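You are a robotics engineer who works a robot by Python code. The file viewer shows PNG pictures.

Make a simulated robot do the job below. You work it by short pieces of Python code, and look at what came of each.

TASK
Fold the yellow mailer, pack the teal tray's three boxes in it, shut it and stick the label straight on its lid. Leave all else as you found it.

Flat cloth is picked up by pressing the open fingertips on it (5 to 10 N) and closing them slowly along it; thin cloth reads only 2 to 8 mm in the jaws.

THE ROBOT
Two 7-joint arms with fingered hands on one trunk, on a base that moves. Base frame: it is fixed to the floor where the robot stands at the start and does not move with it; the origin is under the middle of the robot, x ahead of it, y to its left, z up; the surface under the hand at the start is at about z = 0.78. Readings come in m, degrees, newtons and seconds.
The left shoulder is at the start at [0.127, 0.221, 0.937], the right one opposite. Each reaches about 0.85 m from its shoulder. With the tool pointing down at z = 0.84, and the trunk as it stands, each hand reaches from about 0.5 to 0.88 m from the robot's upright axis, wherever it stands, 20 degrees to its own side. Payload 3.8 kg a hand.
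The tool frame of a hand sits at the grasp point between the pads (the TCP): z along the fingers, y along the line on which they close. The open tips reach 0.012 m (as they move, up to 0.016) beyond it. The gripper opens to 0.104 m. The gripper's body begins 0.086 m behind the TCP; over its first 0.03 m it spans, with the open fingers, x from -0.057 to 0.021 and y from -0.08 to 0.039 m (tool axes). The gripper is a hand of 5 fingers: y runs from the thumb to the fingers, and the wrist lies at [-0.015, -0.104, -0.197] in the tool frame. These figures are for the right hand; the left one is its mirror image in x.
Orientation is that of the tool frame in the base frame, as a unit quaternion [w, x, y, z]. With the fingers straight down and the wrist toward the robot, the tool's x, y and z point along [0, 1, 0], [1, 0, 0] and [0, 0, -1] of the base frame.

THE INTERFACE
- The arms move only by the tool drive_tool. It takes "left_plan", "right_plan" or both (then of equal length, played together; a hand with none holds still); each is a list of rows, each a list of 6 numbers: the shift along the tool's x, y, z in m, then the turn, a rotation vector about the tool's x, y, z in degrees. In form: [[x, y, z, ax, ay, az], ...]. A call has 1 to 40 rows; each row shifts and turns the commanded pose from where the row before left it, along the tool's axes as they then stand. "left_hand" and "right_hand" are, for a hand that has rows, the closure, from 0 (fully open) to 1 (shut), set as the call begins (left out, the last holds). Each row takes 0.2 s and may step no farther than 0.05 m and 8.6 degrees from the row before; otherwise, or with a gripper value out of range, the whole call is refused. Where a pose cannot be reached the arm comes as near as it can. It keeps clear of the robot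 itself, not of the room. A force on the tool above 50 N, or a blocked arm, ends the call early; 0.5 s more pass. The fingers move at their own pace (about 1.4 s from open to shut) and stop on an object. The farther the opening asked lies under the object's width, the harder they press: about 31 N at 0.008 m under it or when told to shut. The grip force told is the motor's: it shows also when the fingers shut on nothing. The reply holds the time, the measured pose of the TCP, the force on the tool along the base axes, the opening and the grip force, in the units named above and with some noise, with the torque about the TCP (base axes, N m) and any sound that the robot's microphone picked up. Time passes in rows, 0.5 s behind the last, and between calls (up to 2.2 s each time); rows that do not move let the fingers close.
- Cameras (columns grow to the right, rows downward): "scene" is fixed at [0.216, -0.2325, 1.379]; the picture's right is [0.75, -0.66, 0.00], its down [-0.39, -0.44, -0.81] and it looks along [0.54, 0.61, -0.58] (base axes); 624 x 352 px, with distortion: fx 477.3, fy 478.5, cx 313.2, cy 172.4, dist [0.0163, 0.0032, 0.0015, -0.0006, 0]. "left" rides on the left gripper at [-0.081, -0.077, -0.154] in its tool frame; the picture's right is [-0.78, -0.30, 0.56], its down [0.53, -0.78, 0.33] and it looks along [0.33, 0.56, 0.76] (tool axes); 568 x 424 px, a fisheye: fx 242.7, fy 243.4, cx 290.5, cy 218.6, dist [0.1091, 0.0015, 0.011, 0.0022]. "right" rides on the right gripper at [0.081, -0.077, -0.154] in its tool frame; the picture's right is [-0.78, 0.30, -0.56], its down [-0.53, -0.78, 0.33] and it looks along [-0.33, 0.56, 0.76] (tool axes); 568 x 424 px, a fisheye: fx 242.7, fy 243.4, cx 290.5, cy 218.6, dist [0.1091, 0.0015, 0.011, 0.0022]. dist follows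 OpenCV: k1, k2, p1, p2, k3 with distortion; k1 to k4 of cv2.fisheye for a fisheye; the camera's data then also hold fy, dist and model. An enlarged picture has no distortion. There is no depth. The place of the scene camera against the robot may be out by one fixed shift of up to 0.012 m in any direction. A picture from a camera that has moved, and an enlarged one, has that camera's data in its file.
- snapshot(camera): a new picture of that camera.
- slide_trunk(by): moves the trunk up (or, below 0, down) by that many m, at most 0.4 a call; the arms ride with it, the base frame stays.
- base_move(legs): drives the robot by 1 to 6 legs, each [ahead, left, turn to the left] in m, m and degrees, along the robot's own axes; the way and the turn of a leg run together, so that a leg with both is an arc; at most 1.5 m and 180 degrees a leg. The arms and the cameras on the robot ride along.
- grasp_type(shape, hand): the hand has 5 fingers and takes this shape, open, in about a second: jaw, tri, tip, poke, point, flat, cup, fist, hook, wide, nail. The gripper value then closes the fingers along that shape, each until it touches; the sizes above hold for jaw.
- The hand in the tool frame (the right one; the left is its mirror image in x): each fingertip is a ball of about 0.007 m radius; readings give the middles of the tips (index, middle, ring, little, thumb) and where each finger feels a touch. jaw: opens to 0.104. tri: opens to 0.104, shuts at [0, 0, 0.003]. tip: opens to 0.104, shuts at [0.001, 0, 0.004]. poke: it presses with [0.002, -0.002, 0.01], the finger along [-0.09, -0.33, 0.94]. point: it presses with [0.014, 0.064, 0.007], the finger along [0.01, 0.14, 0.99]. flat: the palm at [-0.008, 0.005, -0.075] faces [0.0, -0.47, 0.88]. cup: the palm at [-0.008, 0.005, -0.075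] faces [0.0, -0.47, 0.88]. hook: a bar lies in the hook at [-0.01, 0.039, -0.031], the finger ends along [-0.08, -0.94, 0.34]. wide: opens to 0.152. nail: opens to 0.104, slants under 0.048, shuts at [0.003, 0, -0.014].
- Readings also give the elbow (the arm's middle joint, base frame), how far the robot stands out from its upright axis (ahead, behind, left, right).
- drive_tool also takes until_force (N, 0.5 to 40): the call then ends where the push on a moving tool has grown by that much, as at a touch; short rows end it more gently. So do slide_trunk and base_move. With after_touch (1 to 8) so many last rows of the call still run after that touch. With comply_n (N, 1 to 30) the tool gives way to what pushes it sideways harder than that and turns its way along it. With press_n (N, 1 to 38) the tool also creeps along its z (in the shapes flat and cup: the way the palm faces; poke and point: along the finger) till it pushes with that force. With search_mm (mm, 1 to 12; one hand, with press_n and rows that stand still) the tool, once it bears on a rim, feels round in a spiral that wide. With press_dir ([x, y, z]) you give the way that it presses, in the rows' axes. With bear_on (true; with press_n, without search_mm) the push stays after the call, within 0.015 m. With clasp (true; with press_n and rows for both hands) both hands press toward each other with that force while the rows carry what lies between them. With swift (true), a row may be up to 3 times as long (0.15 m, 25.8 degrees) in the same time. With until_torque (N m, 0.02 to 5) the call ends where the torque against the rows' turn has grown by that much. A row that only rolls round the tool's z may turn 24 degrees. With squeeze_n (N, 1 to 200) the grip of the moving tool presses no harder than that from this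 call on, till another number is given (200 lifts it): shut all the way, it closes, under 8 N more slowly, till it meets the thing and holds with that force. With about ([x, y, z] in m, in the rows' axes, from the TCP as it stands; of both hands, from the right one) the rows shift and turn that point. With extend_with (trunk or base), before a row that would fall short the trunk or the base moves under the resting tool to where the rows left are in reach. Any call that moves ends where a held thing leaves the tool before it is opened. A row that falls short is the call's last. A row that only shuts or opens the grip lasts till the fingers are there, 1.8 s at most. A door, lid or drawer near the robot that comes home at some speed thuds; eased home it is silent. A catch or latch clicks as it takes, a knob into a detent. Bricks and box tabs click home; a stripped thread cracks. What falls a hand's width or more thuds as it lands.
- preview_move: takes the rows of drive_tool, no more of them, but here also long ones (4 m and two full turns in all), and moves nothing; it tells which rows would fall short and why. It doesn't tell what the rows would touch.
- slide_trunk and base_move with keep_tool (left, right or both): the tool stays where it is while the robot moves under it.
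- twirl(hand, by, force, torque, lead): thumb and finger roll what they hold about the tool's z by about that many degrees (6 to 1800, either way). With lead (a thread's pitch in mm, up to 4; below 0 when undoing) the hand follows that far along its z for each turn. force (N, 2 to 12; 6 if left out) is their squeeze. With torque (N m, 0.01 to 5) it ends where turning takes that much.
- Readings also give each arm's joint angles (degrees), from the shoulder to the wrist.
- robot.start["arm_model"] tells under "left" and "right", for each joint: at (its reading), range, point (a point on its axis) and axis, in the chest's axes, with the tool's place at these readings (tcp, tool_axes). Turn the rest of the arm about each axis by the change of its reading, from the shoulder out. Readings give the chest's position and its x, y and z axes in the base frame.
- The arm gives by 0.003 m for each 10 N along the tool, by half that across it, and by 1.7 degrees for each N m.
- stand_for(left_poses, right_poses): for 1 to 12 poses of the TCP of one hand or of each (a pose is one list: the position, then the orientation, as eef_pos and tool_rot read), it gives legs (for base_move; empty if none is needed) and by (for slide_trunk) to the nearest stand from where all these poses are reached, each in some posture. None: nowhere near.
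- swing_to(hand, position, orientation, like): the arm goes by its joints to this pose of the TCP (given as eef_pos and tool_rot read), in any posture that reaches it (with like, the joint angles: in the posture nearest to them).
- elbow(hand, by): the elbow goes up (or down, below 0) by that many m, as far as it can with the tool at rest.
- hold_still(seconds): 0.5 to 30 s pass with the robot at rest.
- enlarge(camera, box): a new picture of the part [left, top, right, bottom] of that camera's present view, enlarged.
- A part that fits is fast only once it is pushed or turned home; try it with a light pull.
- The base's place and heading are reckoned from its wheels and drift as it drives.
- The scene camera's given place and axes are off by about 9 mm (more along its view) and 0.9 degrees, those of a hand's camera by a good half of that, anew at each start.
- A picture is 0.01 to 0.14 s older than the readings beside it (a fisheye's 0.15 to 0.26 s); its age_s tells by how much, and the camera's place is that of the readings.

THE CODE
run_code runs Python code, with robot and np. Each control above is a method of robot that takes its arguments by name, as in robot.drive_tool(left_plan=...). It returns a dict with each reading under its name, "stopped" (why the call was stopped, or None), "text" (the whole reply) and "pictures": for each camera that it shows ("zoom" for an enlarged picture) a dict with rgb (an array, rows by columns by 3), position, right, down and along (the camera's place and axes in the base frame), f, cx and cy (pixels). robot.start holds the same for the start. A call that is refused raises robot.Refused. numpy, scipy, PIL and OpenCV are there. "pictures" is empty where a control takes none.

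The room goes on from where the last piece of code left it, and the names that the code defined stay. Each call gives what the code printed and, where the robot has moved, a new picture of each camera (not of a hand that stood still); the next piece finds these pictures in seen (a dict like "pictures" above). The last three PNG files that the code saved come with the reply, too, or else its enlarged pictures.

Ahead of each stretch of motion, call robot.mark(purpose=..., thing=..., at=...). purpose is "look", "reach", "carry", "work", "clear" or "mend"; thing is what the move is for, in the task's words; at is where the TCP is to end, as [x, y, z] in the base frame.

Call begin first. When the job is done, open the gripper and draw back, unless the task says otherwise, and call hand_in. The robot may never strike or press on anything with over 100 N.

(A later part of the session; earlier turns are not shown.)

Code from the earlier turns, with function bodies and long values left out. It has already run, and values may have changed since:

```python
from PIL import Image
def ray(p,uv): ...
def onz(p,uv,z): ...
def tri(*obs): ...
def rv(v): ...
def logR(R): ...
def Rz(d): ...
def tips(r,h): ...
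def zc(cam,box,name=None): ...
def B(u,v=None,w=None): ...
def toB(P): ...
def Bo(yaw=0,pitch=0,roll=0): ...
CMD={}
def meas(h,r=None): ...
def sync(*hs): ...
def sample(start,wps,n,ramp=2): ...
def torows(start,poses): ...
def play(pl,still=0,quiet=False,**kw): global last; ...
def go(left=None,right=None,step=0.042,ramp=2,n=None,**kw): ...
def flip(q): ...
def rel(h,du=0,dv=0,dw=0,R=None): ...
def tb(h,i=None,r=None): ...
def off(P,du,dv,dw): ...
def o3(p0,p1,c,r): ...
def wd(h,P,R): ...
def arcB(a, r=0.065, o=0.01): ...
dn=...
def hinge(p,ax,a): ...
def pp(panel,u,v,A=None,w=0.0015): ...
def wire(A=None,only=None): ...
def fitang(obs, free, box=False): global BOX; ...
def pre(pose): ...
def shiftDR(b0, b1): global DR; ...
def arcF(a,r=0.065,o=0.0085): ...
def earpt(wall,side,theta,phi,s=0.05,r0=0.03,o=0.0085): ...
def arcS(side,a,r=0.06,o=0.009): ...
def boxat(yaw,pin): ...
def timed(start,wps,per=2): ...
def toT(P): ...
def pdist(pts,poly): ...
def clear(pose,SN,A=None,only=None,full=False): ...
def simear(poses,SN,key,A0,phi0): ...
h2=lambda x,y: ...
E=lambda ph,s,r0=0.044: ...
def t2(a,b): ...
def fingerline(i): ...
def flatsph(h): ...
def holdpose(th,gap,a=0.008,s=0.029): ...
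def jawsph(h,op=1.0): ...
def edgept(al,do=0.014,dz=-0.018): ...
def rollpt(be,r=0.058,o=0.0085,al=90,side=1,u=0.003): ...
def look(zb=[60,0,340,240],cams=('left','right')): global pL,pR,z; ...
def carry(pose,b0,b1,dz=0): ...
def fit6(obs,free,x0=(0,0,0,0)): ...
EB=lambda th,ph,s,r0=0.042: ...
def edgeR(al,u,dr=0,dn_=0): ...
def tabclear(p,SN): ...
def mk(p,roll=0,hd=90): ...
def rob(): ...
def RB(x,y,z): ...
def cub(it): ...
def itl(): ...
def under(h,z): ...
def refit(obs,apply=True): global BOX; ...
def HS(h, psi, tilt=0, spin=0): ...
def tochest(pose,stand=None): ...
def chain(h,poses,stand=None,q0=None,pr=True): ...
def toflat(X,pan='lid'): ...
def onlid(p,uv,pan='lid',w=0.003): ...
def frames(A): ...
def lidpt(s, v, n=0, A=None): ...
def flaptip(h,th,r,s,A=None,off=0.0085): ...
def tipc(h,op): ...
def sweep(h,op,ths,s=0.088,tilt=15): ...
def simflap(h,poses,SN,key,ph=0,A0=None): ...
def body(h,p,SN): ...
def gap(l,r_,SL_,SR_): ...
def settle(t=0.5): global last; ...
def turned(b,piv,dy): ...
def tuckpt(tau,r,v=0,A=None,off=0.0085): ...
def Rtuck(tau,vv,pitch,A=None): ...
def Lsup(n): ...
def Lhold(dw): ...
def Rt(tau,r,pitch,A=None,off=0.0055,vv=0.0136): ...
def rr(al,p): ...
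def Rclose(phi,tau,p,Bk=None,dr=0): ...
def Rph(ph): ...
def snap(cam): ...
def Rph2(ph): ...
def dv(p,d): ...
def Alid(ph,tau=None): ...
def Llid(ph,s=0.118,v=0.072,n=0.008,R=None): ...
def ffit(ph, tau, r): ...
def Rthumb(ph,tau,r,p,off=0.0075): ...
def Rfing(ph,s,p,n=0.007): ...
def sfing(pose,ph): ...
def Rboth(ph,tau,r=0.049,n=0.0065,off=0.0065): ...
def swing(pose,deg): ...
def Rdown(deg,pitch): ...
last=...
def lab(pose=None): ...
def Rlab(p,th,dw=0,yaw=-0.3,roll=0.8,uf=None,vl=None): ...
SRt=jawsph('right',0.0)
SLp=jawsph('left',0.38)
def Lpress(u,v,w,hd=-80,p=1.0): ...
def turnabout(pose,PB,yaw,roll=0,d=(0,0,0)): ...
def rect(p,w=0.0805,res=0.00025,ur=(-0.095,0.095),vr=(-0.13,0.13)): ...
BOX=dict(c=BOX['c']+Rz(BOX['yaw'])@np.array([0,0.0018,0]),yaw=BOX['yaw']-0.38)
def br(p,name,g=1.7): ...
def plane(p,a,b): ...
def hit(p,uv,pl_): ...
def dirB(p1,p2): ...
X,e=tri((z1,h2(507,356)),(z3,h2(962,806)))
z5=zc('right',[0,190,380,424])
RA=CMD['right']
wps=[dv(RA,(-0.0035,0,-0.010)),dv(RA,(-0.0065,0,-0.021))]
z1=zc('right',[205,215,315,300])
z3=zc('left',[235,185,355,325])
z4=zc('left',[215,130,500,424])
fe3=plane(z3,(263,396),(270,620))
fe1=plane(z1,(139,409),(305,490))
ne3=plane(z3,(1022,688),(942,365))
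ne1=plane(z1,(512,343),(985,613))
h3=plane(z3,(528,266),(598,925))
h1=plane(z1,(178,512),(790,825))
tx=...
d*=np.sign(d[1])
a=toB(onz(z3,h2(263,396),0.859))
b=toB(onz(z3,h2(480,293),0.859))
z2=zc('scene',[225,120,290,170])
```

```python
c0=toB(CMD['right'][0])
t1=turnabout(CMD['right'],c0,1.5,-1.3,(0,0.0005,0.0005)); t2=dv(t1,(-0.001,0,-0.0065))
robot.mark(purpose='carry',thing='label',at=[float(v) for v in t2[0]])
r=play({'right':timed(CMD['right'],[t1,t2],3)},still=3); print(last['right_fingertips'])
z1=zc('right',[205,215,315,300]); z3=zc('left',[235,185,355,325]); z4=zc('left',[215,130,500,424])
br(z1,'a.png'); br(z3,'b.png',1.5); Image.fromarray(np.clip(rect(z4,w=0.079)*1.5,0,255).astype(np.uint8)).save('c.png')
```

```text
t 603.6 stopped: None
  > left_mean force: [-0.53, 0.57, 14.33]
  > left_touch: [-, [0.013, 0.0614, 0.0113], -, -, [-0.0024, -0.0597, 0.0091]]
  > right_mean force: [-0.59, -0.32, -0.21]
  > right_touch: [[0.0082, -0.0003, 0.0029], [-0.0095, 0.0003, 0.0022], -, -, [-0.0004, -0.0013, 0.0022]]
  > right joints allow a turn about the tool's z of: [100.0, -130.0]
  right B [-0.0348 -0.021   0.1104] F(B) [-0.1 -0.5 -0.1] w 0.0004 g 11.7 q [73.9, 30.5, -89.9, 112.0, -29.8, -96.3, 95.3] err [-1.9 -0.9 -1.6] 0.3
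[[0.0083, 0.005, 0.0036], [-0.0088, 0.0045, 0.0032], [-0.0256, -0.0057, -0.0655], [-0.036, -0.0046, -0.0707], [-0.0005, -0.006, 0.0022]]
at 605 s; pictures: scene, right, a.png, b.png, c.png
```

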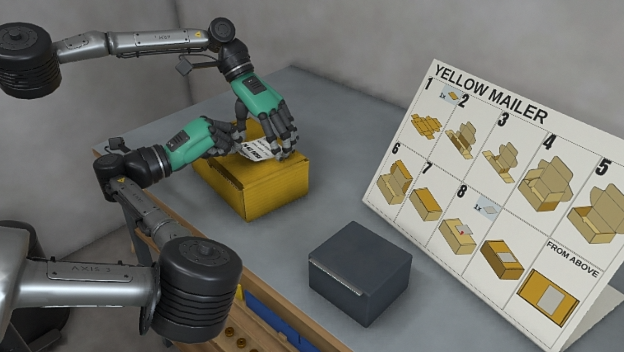

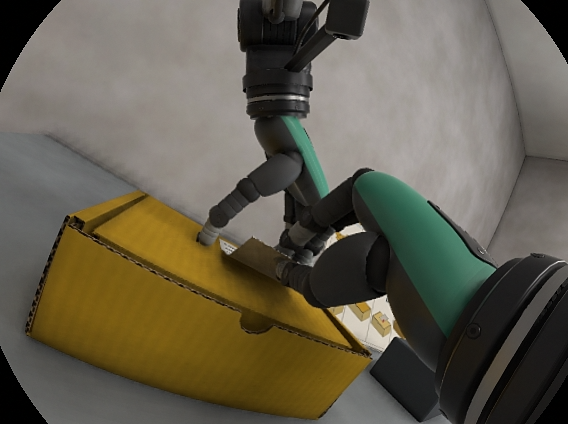

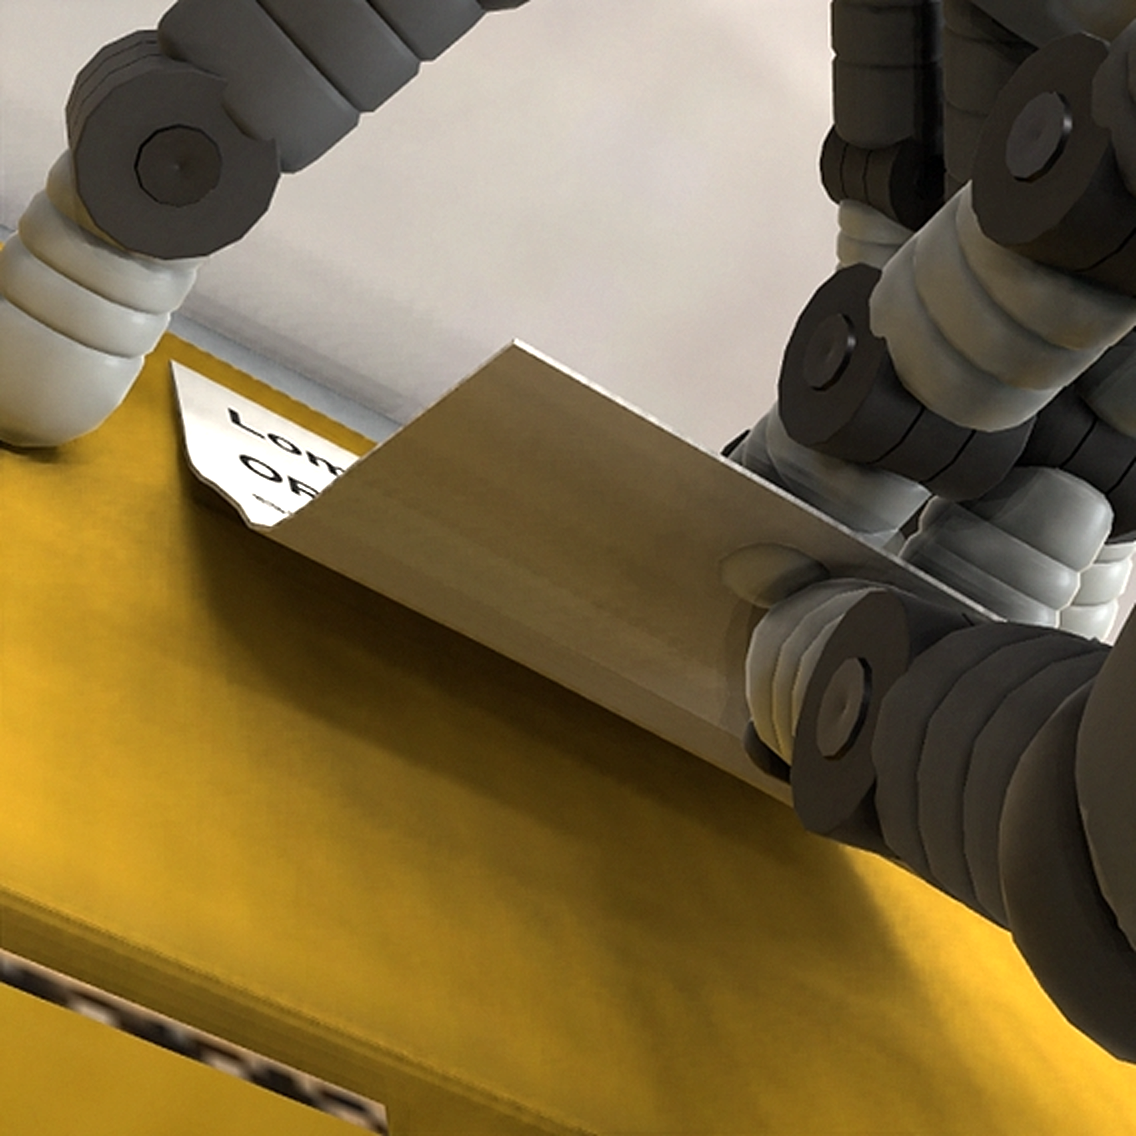

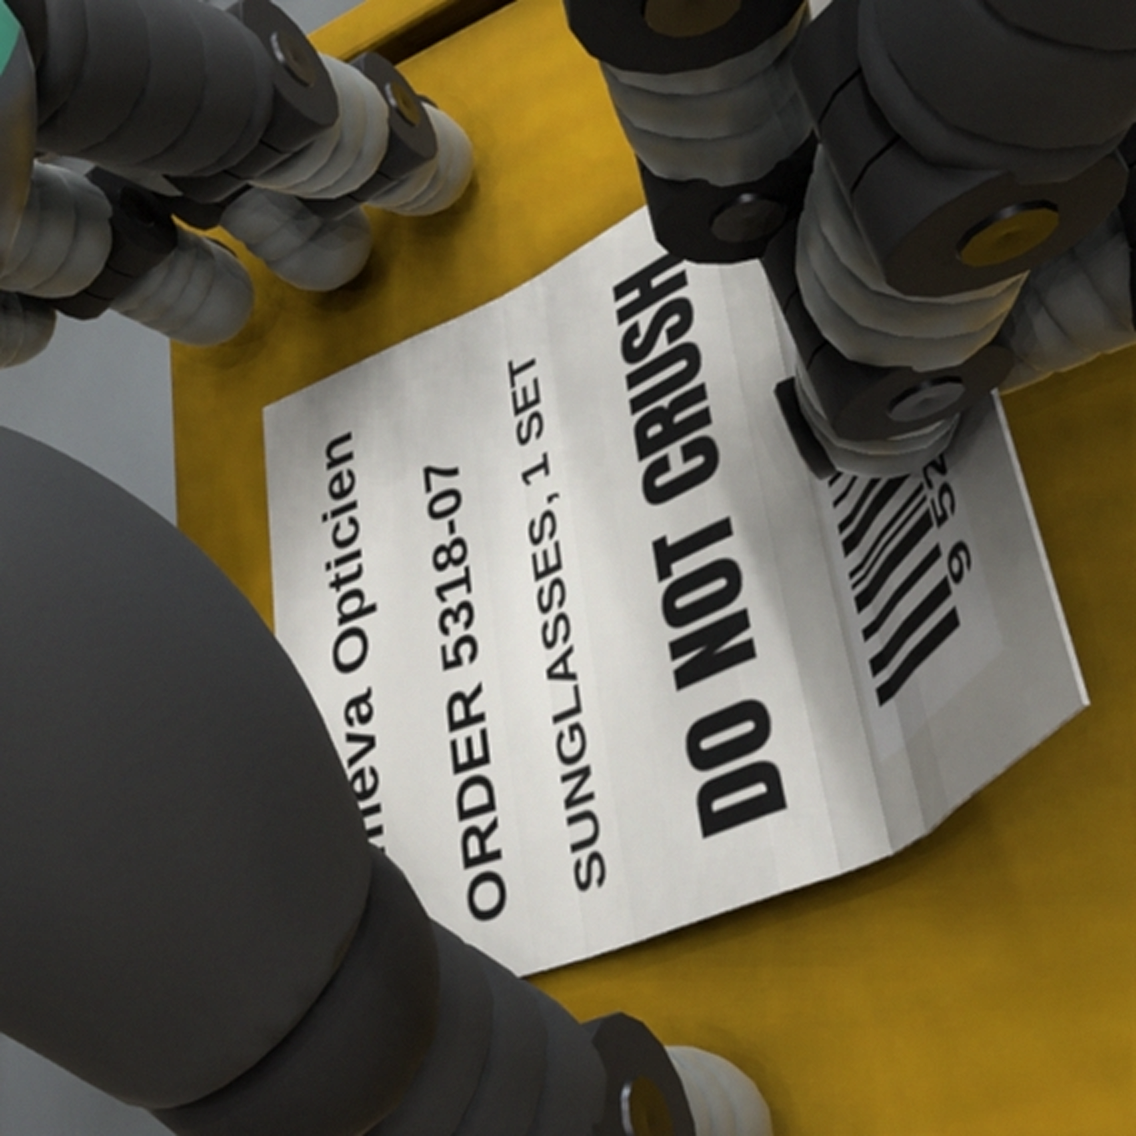

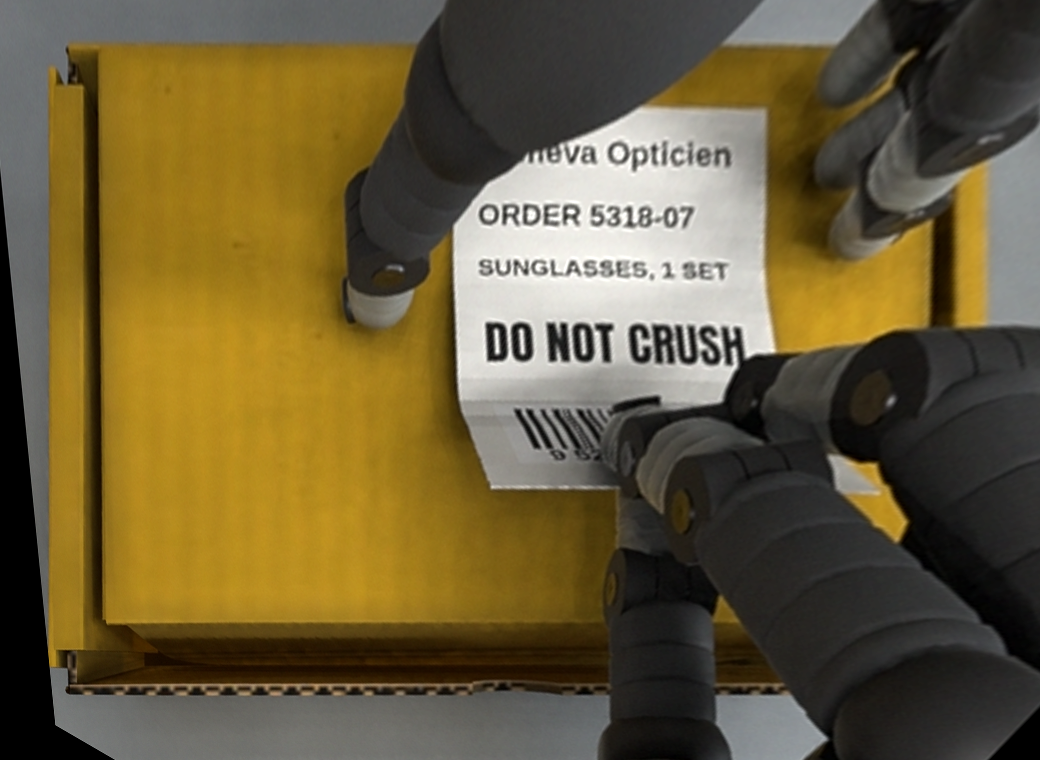

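```python
sync('left'); L0=CMD['left']; print(toB(L0[0]))
TIPS=[(-0.0062,0.0254,0.0036),(0.0113,0.0272,0.0034),(0.0279,0.027,-0.0001),(0.0001,-0.0277,0.0022)]
for hd in (-80,-76,-72):
    LP=Lpress(0.038,-0.0195,0.0915,hd,0.3)
    print(hd,wd('left',*LP),gap(LP,meas('right'),SLp,SRt),np.round([toB(LP[0]+LP[1]@np.array(t)) for t in TIPS],3).tolist())
LP=Lpress(0.038,-0.0195,0.0915,-74,0.3)
r=robot.preview_move(left_plan=torows(L0,[dv(L0,(0,0,0.012)),dv(L0,(0,0,0.026))]+sample(dv(L0,(0,0,0.026)),[dv(LP,(0,0,0.02)),LP,dv(LP,(0,0,-0.01))],6))); print(r['text'])
```

```text
[ 0.0261 -0.0179  0.0889]
-80 0.638 0.05 [[0.036, -0.046, 0.088], [0.054, -0.044, 0.088], [0.07, -0.041, 0.092], [0.033, 0.008, 0.089]]
-76 0.631 0.046 [[0.038, -0.046, 0.088], [0.056, -0.043, 0.088], [0.072, -0.039, 0.092], [0.031, 0.007, 0.089]]
-72 0.624 0.041 [[0.04, -0.046, 0.088], [0.057, -0.042, 0.088], [0.073, -0.037, 0.092], [0.03, 0.007, 0.089]]
left hand would fall short: row 4 (row 4: the arm is stretched; short by 0.006 m and 2.0 degrees; the last pose is in reach with the trunk moved by -0.05 m; with extend_with the robot looks for a place from which the rows are in reach)
left fingertips at the last pose, as now bent (base frame): [[0.7, 0.363, 0.849], [0.716, 0.366, 0.848], [0.733, 0.369, 0.852], [0.748, 0.372, 0.872], [0.684, 0.476, 0.852]]
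at 607 s; pictures: scene
```

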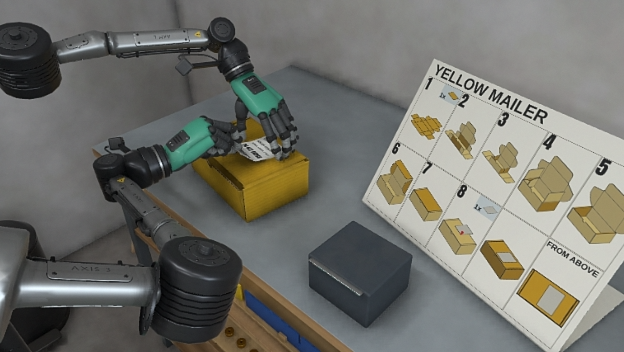

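```python
for hd,ro,u in [(-70,0,0.038),(-66,0,0.038),(-72,3,0.039),(-72,-3,0.039),(-68,3,0.039),(-68,-3,0.039)]:
    LP=(B(u,-0.0195,0.0915),Bo(hd,0.3,ro))
    print(hd,ro,wd('left',*LP),gap(LP,meas('right'),SLp,SRt),np.round([toB(LP[0]+LP[1]@np.array(t)) for t in TIPS],4).tolist())
```

```text
-70 0 0.62 0.039 [[0.0409, -0.0455, 0.088], [0.0579, -0.0412, 0.0882], [0.0735, -0.0353, 0.0917], [0.0286, 0.0066, 0.0892]]
-66 0 0.613 0.035 [[0.0427, -0.0452, 0.088], [0.0594, -0.0398, 0.0882], [0.0745, -0.0328, 0.0917], [0.0268, 0.0058, 0.0892]]
-72 3 0.615 0.034 [[0.0411, -0.0455, 0.0877], [0.0583, -0.0418, 0.0888], [0.0738, -0.0366, 0.0932], [0.0307, 0.0069, 0.0892]]
-72 -3 0.634 0.048 [[0.0408, -0.0456, 0.0884], [0.058, -0.042, 0.0877], [0.0739, -0.0366, 0.0903], [0.0304, 0.0068, 0.0892]]
-68 3 0.609 0.03 [[0.0429, -0.0453, 0.0877], [0.0598, -0.0404, 0.0888], [0.0749, -0.0341, 0.0932], [0.0288, 0.0063, 0.0892]]
-68 -3 0.627 0.044 [[0.0426, -0.0455, 0.0884], [0.0595, -0.0406, 0.0877], [0.075, -0.0341, 0.0903], [0.0286, 0.0062, 0.0892]]
at 607 s; pictures: none, as the robot has not moved
```

```python
RP=Bo(-70,1.6,2.5); LP1=(B(0.039,-0.0195,0.0925),RP)
up=[dv(L0,(0,0,0.007)),dv(L0,(0,0,0.016)),(B(0.027,-0.018,0.116),Bo(-77,1,0.7))]
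dwn=sample(up[-1],[(B(0.033,-0.019,0.124),Bo(-72.5,1.4,2)),(B(0.039,-0.0195,0.115),RP),(B(0.039,-0.0195,0.102),RP)],6)
r=robot.preview_move(left_plan=torows(L0,up+dwn+[LP1])); print(r['text'].split('\n')[0]); print([gap(l,meas('right'),SLp,SRt) for l in dwn])
if 'every row is in reach' in r['text']:
    robot.mark(purpose='work',thing='label',at=[float(v) for v in LP1[0]])
    r=play({'left':up},quiet=True); print(toB(meas('left')[0]),last['left_ft_force'])
    r=play({'left':dwn},left_hand=0.62,quiet=True); print(toB(meas('left')[0]),last['left_ft_force'],last['left_gripper_width'],last['stopped'])
    print(np.round([toB(t) for t in tips(last,'left')],4))
```

```text
every row is in reach
[0.04, 0.041, 0.043, 0.046, 0.045, 0.041]
[ 0.0255 -0.0182  0.1076] [0.9, -0.5, 0.3]
[ 0.0383 -0.0193  0.0942] [0.3, 0.0, 0.1] 0.0392 None
[[ 0.0418 -0.0461  0.0902]
 [ 0.0582 -0.0415  0.0903]
 [ 0.074  -0.0358  0.0958]
 [ 0.0879 -0.0316  0.1083]
 [ 0.0303  0.0072  0.091 ]]
at 612 s; pictures: scene, left
```

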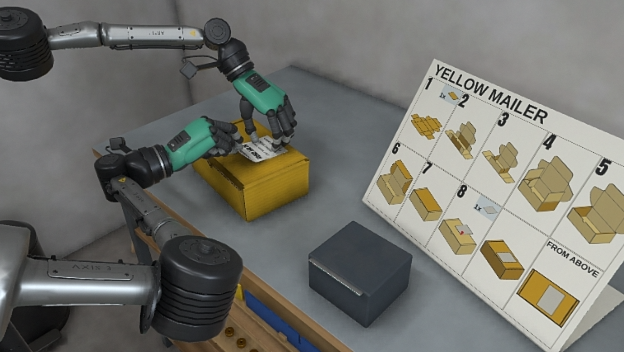

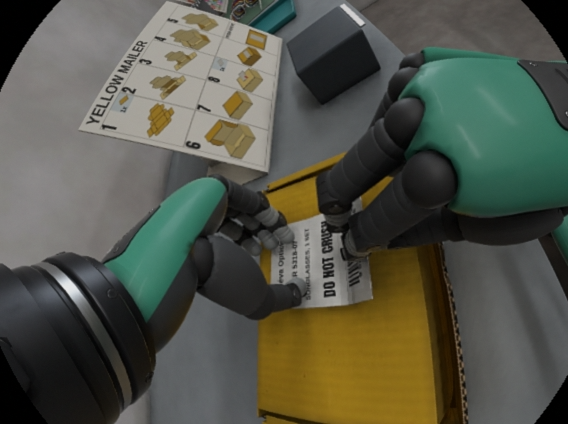

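```python
z4=zc('left',[215,130,500,424]); Image.fromarray(np.clip(rect(z4,w=0.080)*1.5,0,255).astype(np.uint8)).save('a.png')
z2=zc('scene',[175,95,320,222]); Image.fromarray(rect(z2,w=0.080)).save('b.png')
```

```text
at 612 s; pictures: a.png, b.png
```

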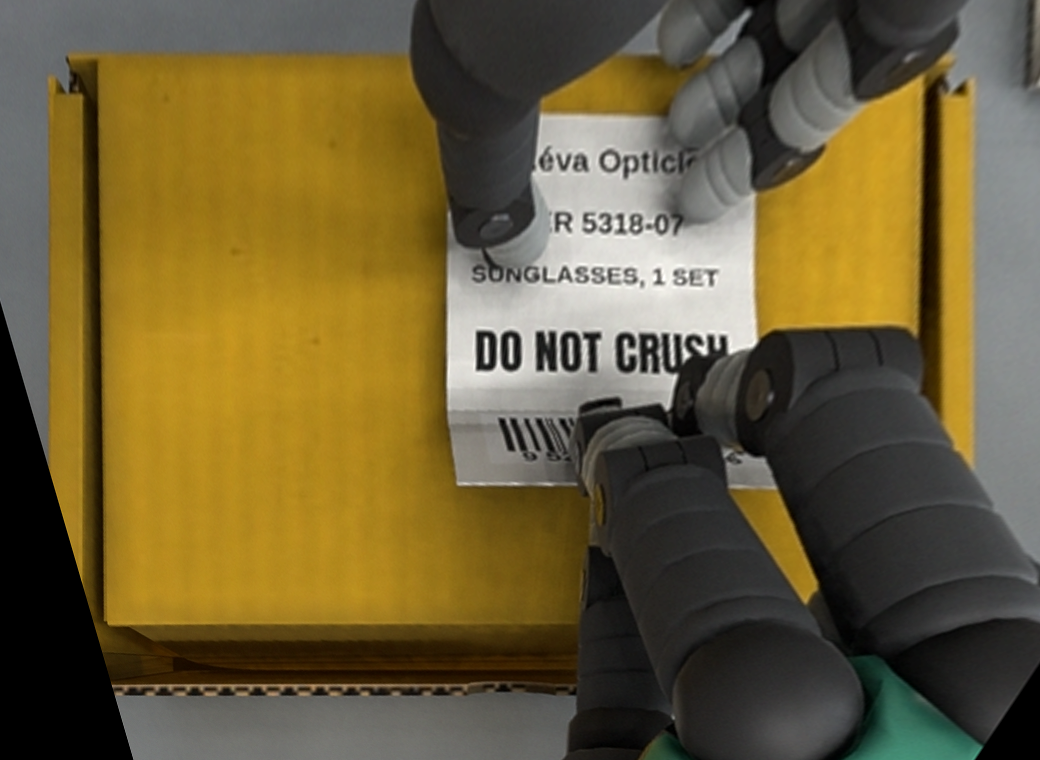

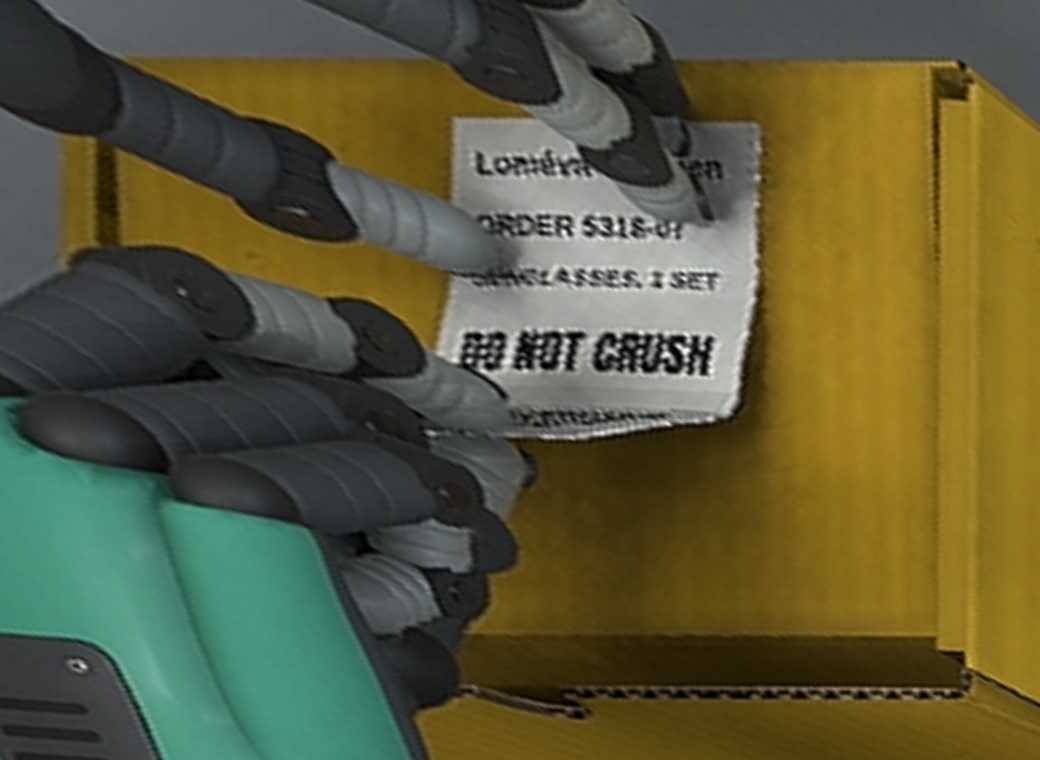

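```python
sync('left')
r=play({'left':[dv(CMD['left'],(0,0,-0.003))]},still=6,press_n=15,press_dir=dn('left'),bear_on=True)
print(np.round([toB(t) for t in tips(last,'left')],4))
sync('right'); R1=CMD['right']; zt=R1[1][:,2]
w=[R1,R1,(R1[0]-0.004*zt,R1[1])]
w+=sample(w[-1],[(R1[0]-0.030*zt,R1[1]),(B(-0.105,-0.04,0.145),Bo(-2,52)),(B(-0.135,-0.085,0.175),Bo(0,48))],8)
pv=robot.preview_move(right_plan=torows(R1,w)); print(pv['text'].split('\n')[0],[wd('right',*p) for p in w[-3:]])
SRq=jawsph('right',0.25)
print([clear(p,SRq,None,only=['lid','F'])[1] for p in w],[gap(meas('left'),p,SLp,SRq) for p in w])
```

```text
t 613.8 stopped: None
  > left_mean force: [0.41, 0.01, 14.98]
  > left_touch: [[-0.0097, 0.0281, 0.012], -, -, -, [-0.0024, -0.0311, 0.0113]]
  > right_mean force: [0.98, 0.25, -0.9]
  > right_touch: [[0.0081, -0.0007, 0.0024], [-0.0094, 0.0008, 0.0021], -, -, [0.0002, -0.0011, 0.0033]]
  > left joints allow a turn about the tool's z of: [0.0, -30.0]
  left B [ 0.0379 -0.0196  0.0923] F(B) [-0.   0.1 15.2] w 0.0387 g 0.0 q [105.5, -1.1, -104.8, 33.0, -46.4, 59.3, 122.6] err [0. 0. 0.] 0.0
[[ 0.0414 -0.0463  0.0883]
 [ 0.0579 -0.0417  0.0886]
 [ 0.0736 -0.036   0.0941]
 [ 0.0875 -0.0317  0.1067]
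 [ 0.0299  0.007   0.0891]]
every row is in reach [0.276, 0.259, 0.251]
[2.7, 2.7, 5.0, 10.1, 19.5, 29.8, 44.9, 63.9, 81.2, 91.4, 96.1] [0.033, 0.033, 0.032, 0.03, 0.029, 0.032, 0.04, 0.052, 0.068, 0.079, 0.084]
at 614 s; pictures: scene
```

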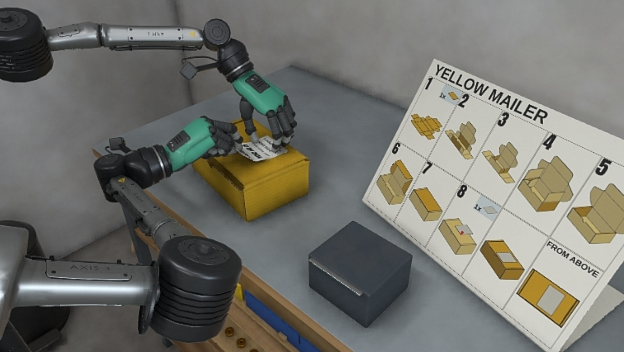

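```python
Rend=(B(-0.128,-0.05,0.132),Bo(-2,60))
w=[R1,(R1[0]-0.001*zt,R1[1]),(R1[0]-0.006*zt,R1[1])]
w+=sample(w[-1],[(R1[0]-0.030*zt,R1[1]),(B(-0.095,-0.032,0.136),Bo(-3,57)),Rend],7)
LP2=(B(0.005,-0.0195,0.0925),Bo(-80,1.2,1)); LP3=(B(-0.034,-0.0195,0.092),Bo(-84,1.2,0))
SRq=jawsph('right',0.2)
print([wd('right',*p) for p in w[-3:]],[clear(p,SRq,None,only=['lid','F'])[1] for p in w],gap(LP2,Rend,SLp,SRq),gap(LP3,Rend,SLp,SRq),wd('left',*LP2),wd('left',*LP3))
pv=robot.preview_move(right_plan=torows(R1,w)); print(pv['text'].split('\n')[0])
if 'every row is in reach' in pv['text']:
    robot.mark(purpose='clear',thing='label',at=[float(v) for v in Rend[0]])
    r=play({'right':w},right_hand=0.82,still=1)
    z4=zc('left',[215,130,500,424]); Image.fromarray(np.clip(rect(z4,w=0.080)*1.5,0,255).astype(np.uint8)).save('a.png')
    z2=zc('scene',[200,110,310,200]); br(z2,'b.png',1.0); z1=zc('right',[170,190,330,320]); br(z1,'c.png',1.3)
```

```text
[0.331, 0.322, 0.318] [4.8, 5.3, 8.3, 12.9, 20.9, 28.7, 37.1, 47.3, 54.7, 58.3] 0.081 0.061 0.601 0.573
every row is in reach
t 617.3 stopped: None
  > left_touch: [[-0.0088, 0.0267, 0.0118], [0.0068, 0.0258, 0.0115], -, -, [-0.0029, -0.0291, 0.0122]]
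  > right joints allow a turn about the tool's z of: [90.0, -340.0]
  right B [-0.1301 -0.0518  0.1331] F(B) [-0.5  0.2 -0.1] w 0.0194 g 0.1 q [63.7, 36.3, -90.1, 130.4, -47.0, -105.1, 85.4] err [-2.1 -1.8  1.1] 0.3
at 617 s; pictures: scene, right, a.png, b.png, c.png
```

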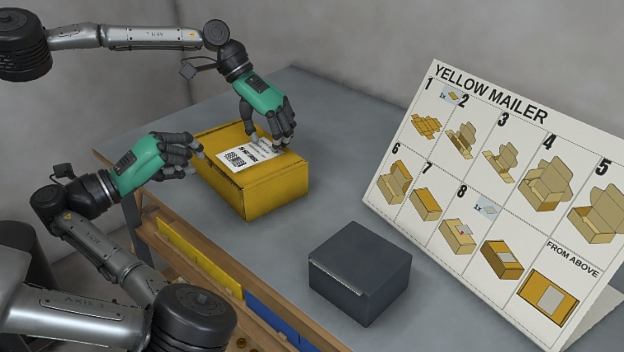

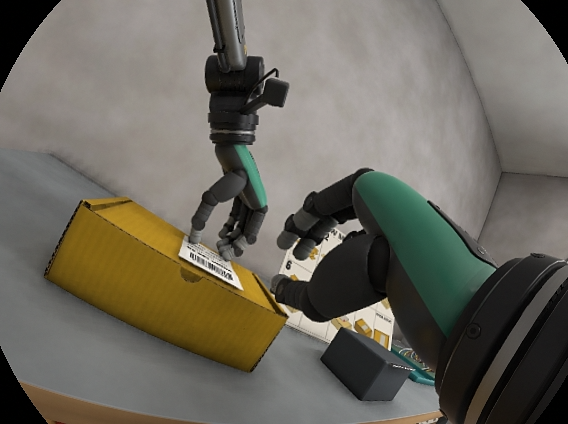

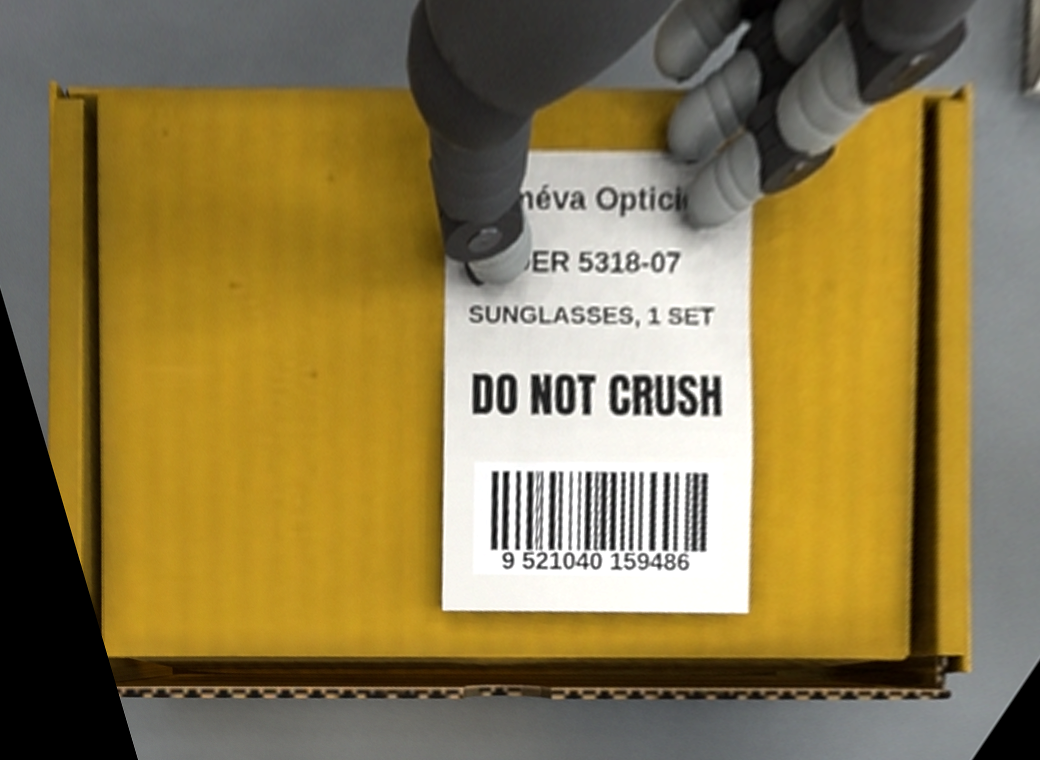

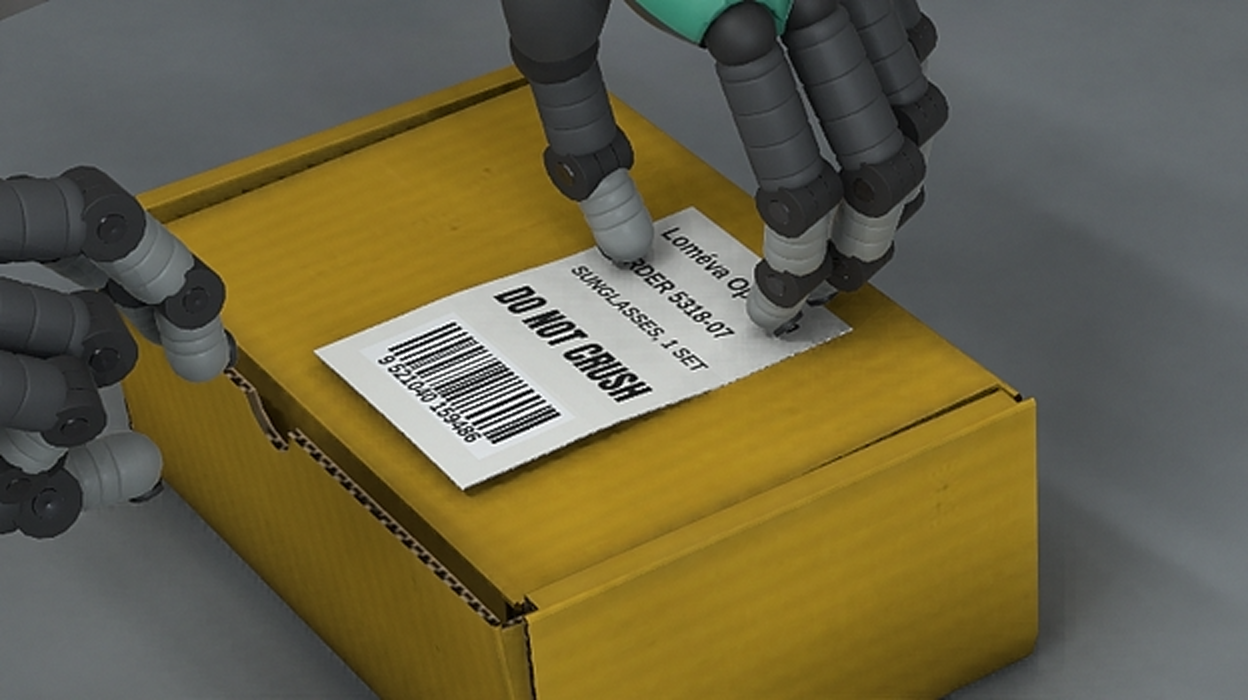

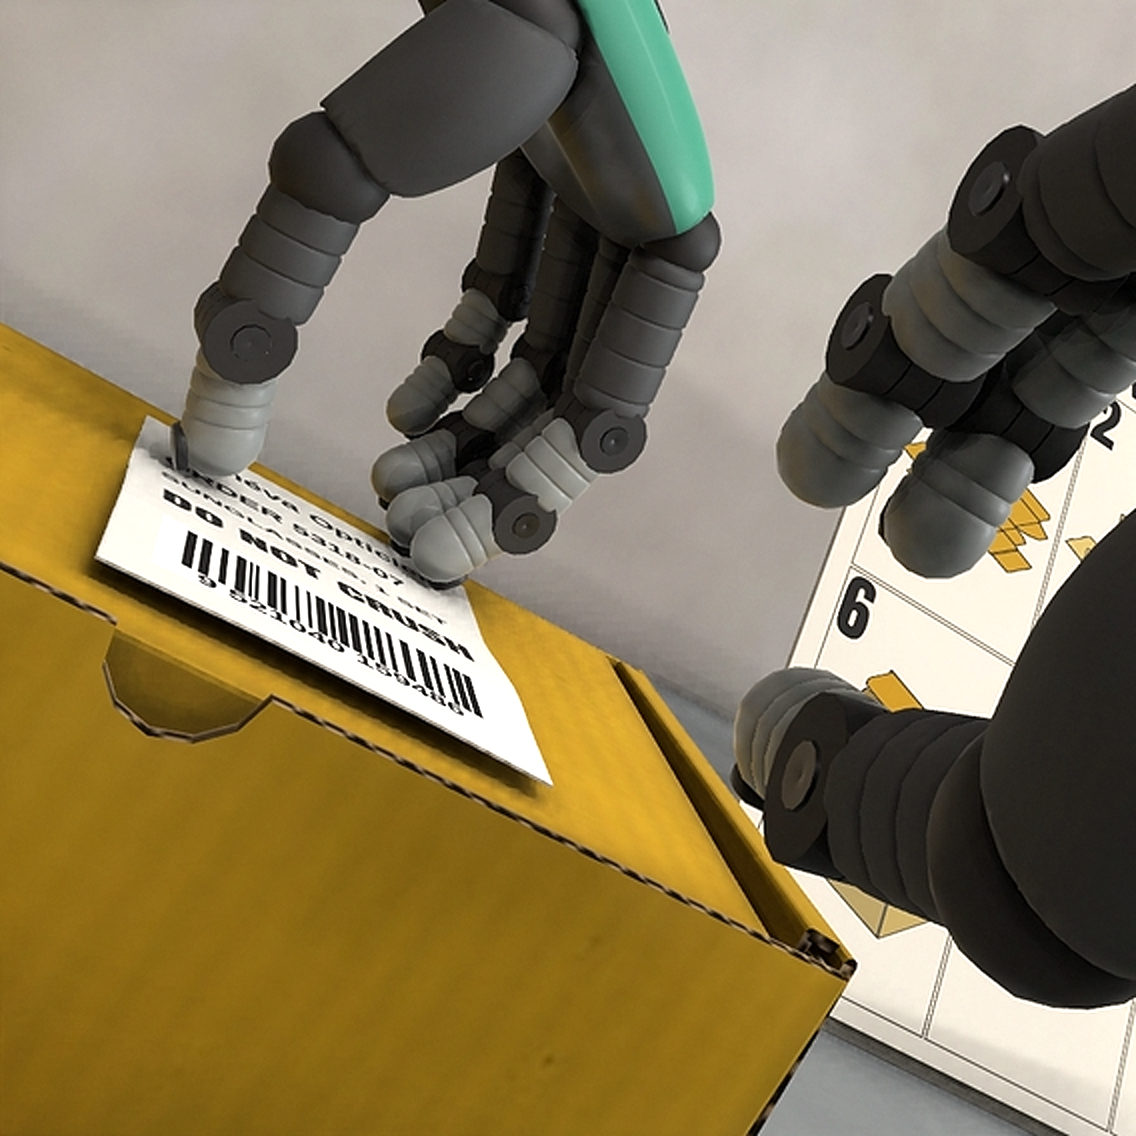

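```python
def hop(u,hd,ro,off=0.008,F=15,hold=6,v=-0.0195):
    sync('left'); a=CMD['left']; c=toB(a[0]); Rn=Bo(hd,1.2,ro)
    mid=(B((c[0]+u)/2,v,0.104+off),a[1]@rv(logR(a[1].T@Rn)*0.5))
    w=[dv(a,(0,0,0.006)),dv(a,(0,0,0.013))]+sample(dv(a,(0,0,0.013)),[mid,(B(u,v,0.098+off),Rn),(B(u,v,0.0935+off),Rn)],6,ramp=1)
    pv=robot.preview_move(left_plan=torows(a,w)); assert 'every row is in reach' in pv['text'],pv['text']
    robot.mark(purpose='work',thing='label',at=[float(x) for x in B(u,v,0.092)])
    r=play({'left':w},quiet=True); print(toB(meas('left')[0]),last['left_ft_force'])
    r=play({'left':[]},still=hold,press_n=F,press_dir=dn('left'))
    print(np.round([toB(t) for t in tips(last,'left')],4))
hop(-0.004,-79,1.2)
z4=zc('left',[215,130,500,424]); Image.fromarray(np.clip(rect(z4,w=0.080)*1.5,0,255).astype(np.uint8)).save('a.png')
z2=zc('scene',[200,110,310,200]); br(z2,'b.png',1.0); z1=zc('right',[160,210,270,310]); br(z1,'c.png',1.0)
```

```text
[-0.0009 -0.0196  0.0937] [-0.3, -0.4, 0.0]
t 620.9 stopped: None
  > left_mean force: [0.04, 0.73, 12.25]
  > left_touch: [-, [0.0112, 0.0253, 0.0117], -, -, [-0.0033, -0.0322, 0.0115]]
  > right_mean force: [0.11, 0.19, 0.11]
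  > left joints allow a turn about the tool's z of: [10.0, -40.0]
  left B [-0.0029 -0.019   0.091 ] F(B) [ 0.6  0.7 13.5] w 0.0411 g 0.1 q [106.9, 6.8, -103.5, 47.5, -46.2, 60.6, 119.3] err [0. 0. 0.] 0.0
[[-0.0039 -0.0466  0.0877]
 [ 0.0131 -0.0441  0.0871]
 [ 0.0297 -0.0411  0.0923]
 [ 0.0443 -0.0391  0.1046]
 [-0.0083  0.0081  0.0876]]
at 621 s; pictures: scene, left, a.png, b.png, c.png
```

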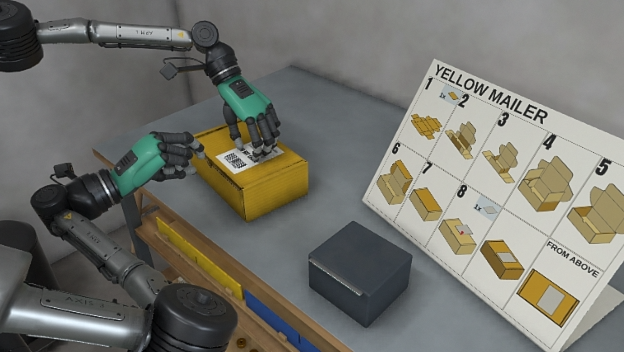

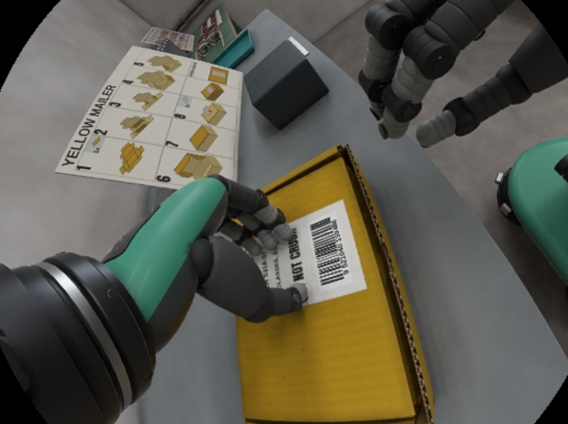

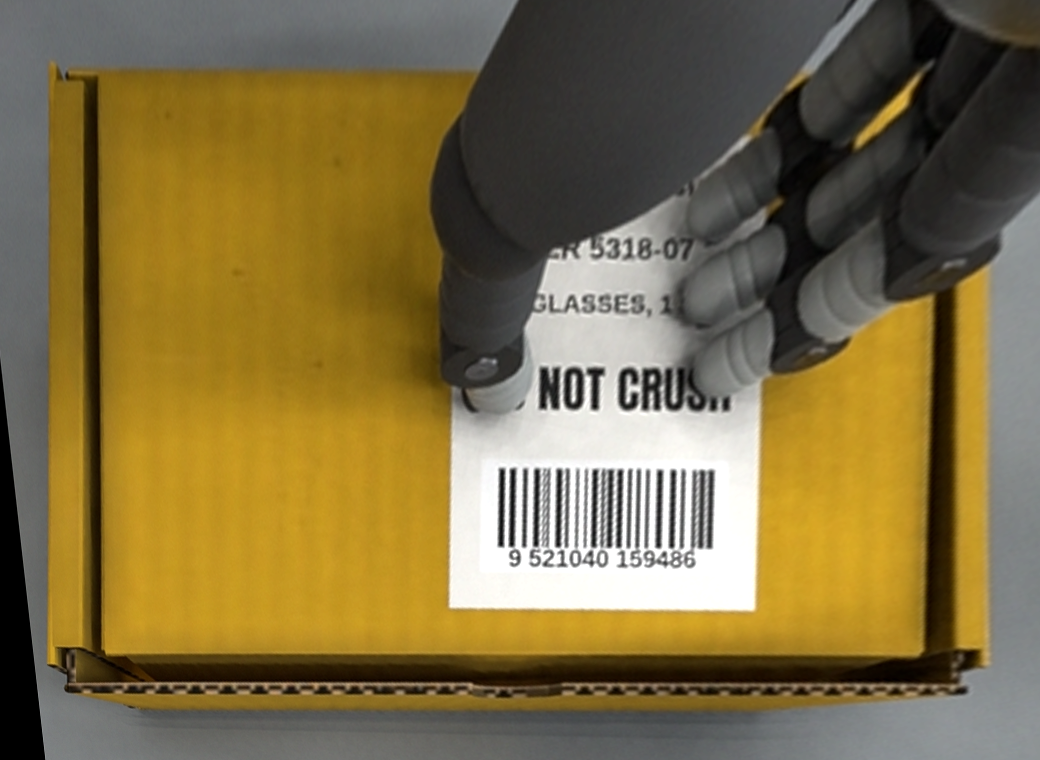

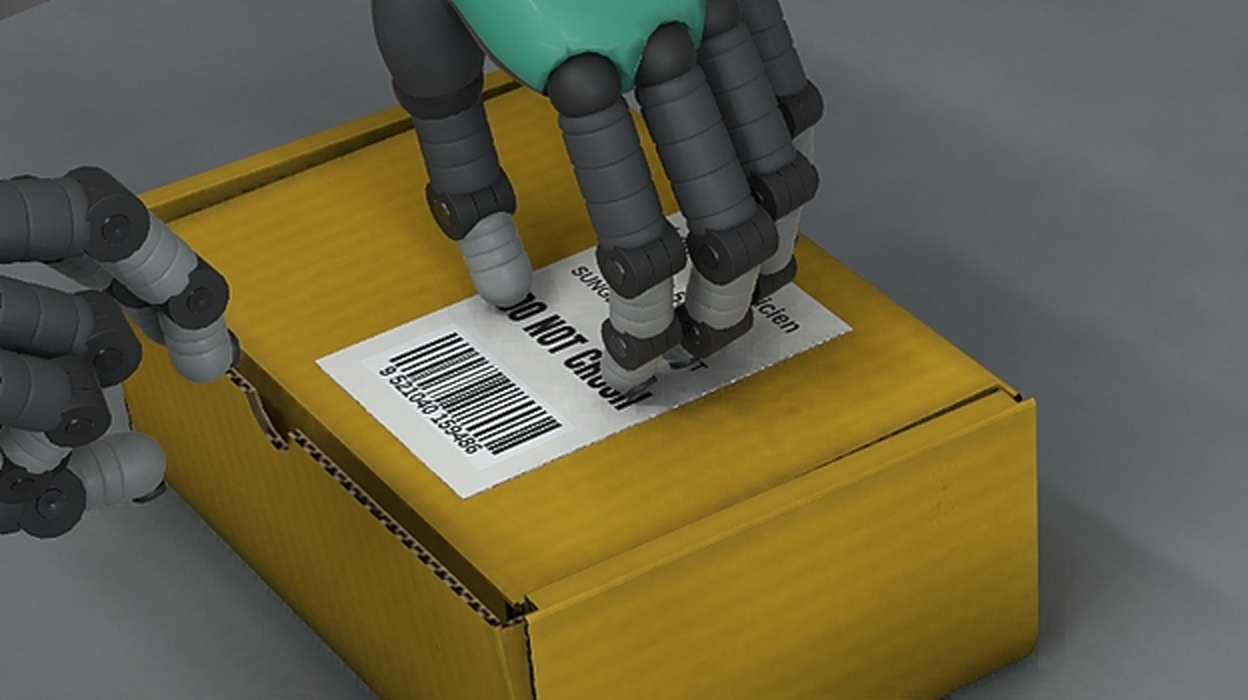

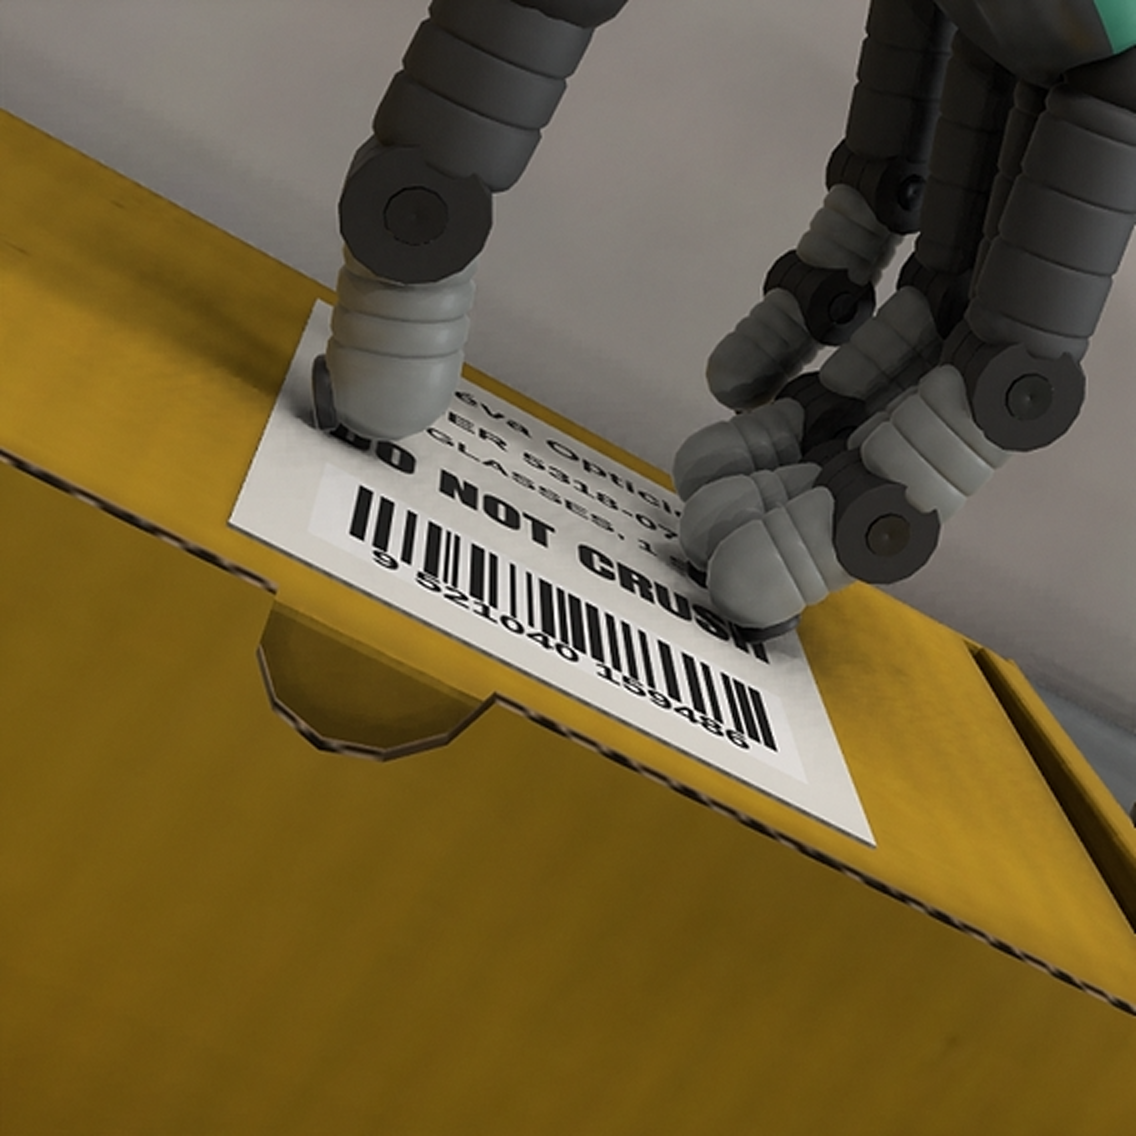

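```python
hop(-0.043,-85,2.0,off=0.006,hold=7)
z2=zc('scene',[200,110,310,200]); br(z2,'b.png',1.0); z1=zc('right',[160,210,270,310]); br(z1,'c.png',1.0)
```

```text
[-0.0428 -0.0193  0.0898] [-0.7, 0.3, 0.1]
t 624.5 stopped: None
  > left_mean force: [-0.77, 1.44, 12.89]
  > left_touch: [-, -, -, -, [-0.0045, -0.0322, 0.0123]]
  > right_mean force: [0.11, -0.1, 0.13]
  > left joints allow a turn about the tool's z of: [30.0, -40.0]
  left B [-0.0412 -0.0186  0.0904] F(B) [-1.6  1.4 16.2] w 0.0383 g 0.0 q [108.7, 15.1, -103.8, 63.9, -47.8, 56.9, 120.1] err [0. 0. 0.] 0.0
[[-0.0451 -0.0454  0.0869]
 [-0.028  -0.0449  0.0883]
 [-0.0109 -0.0437  0.0925]
 [ 0.0037 -0.043   0.105 ]
 [-0.0433  0.0086  0.0855]]
at 624 s; pictures: scene, left, b.png, c.png
```

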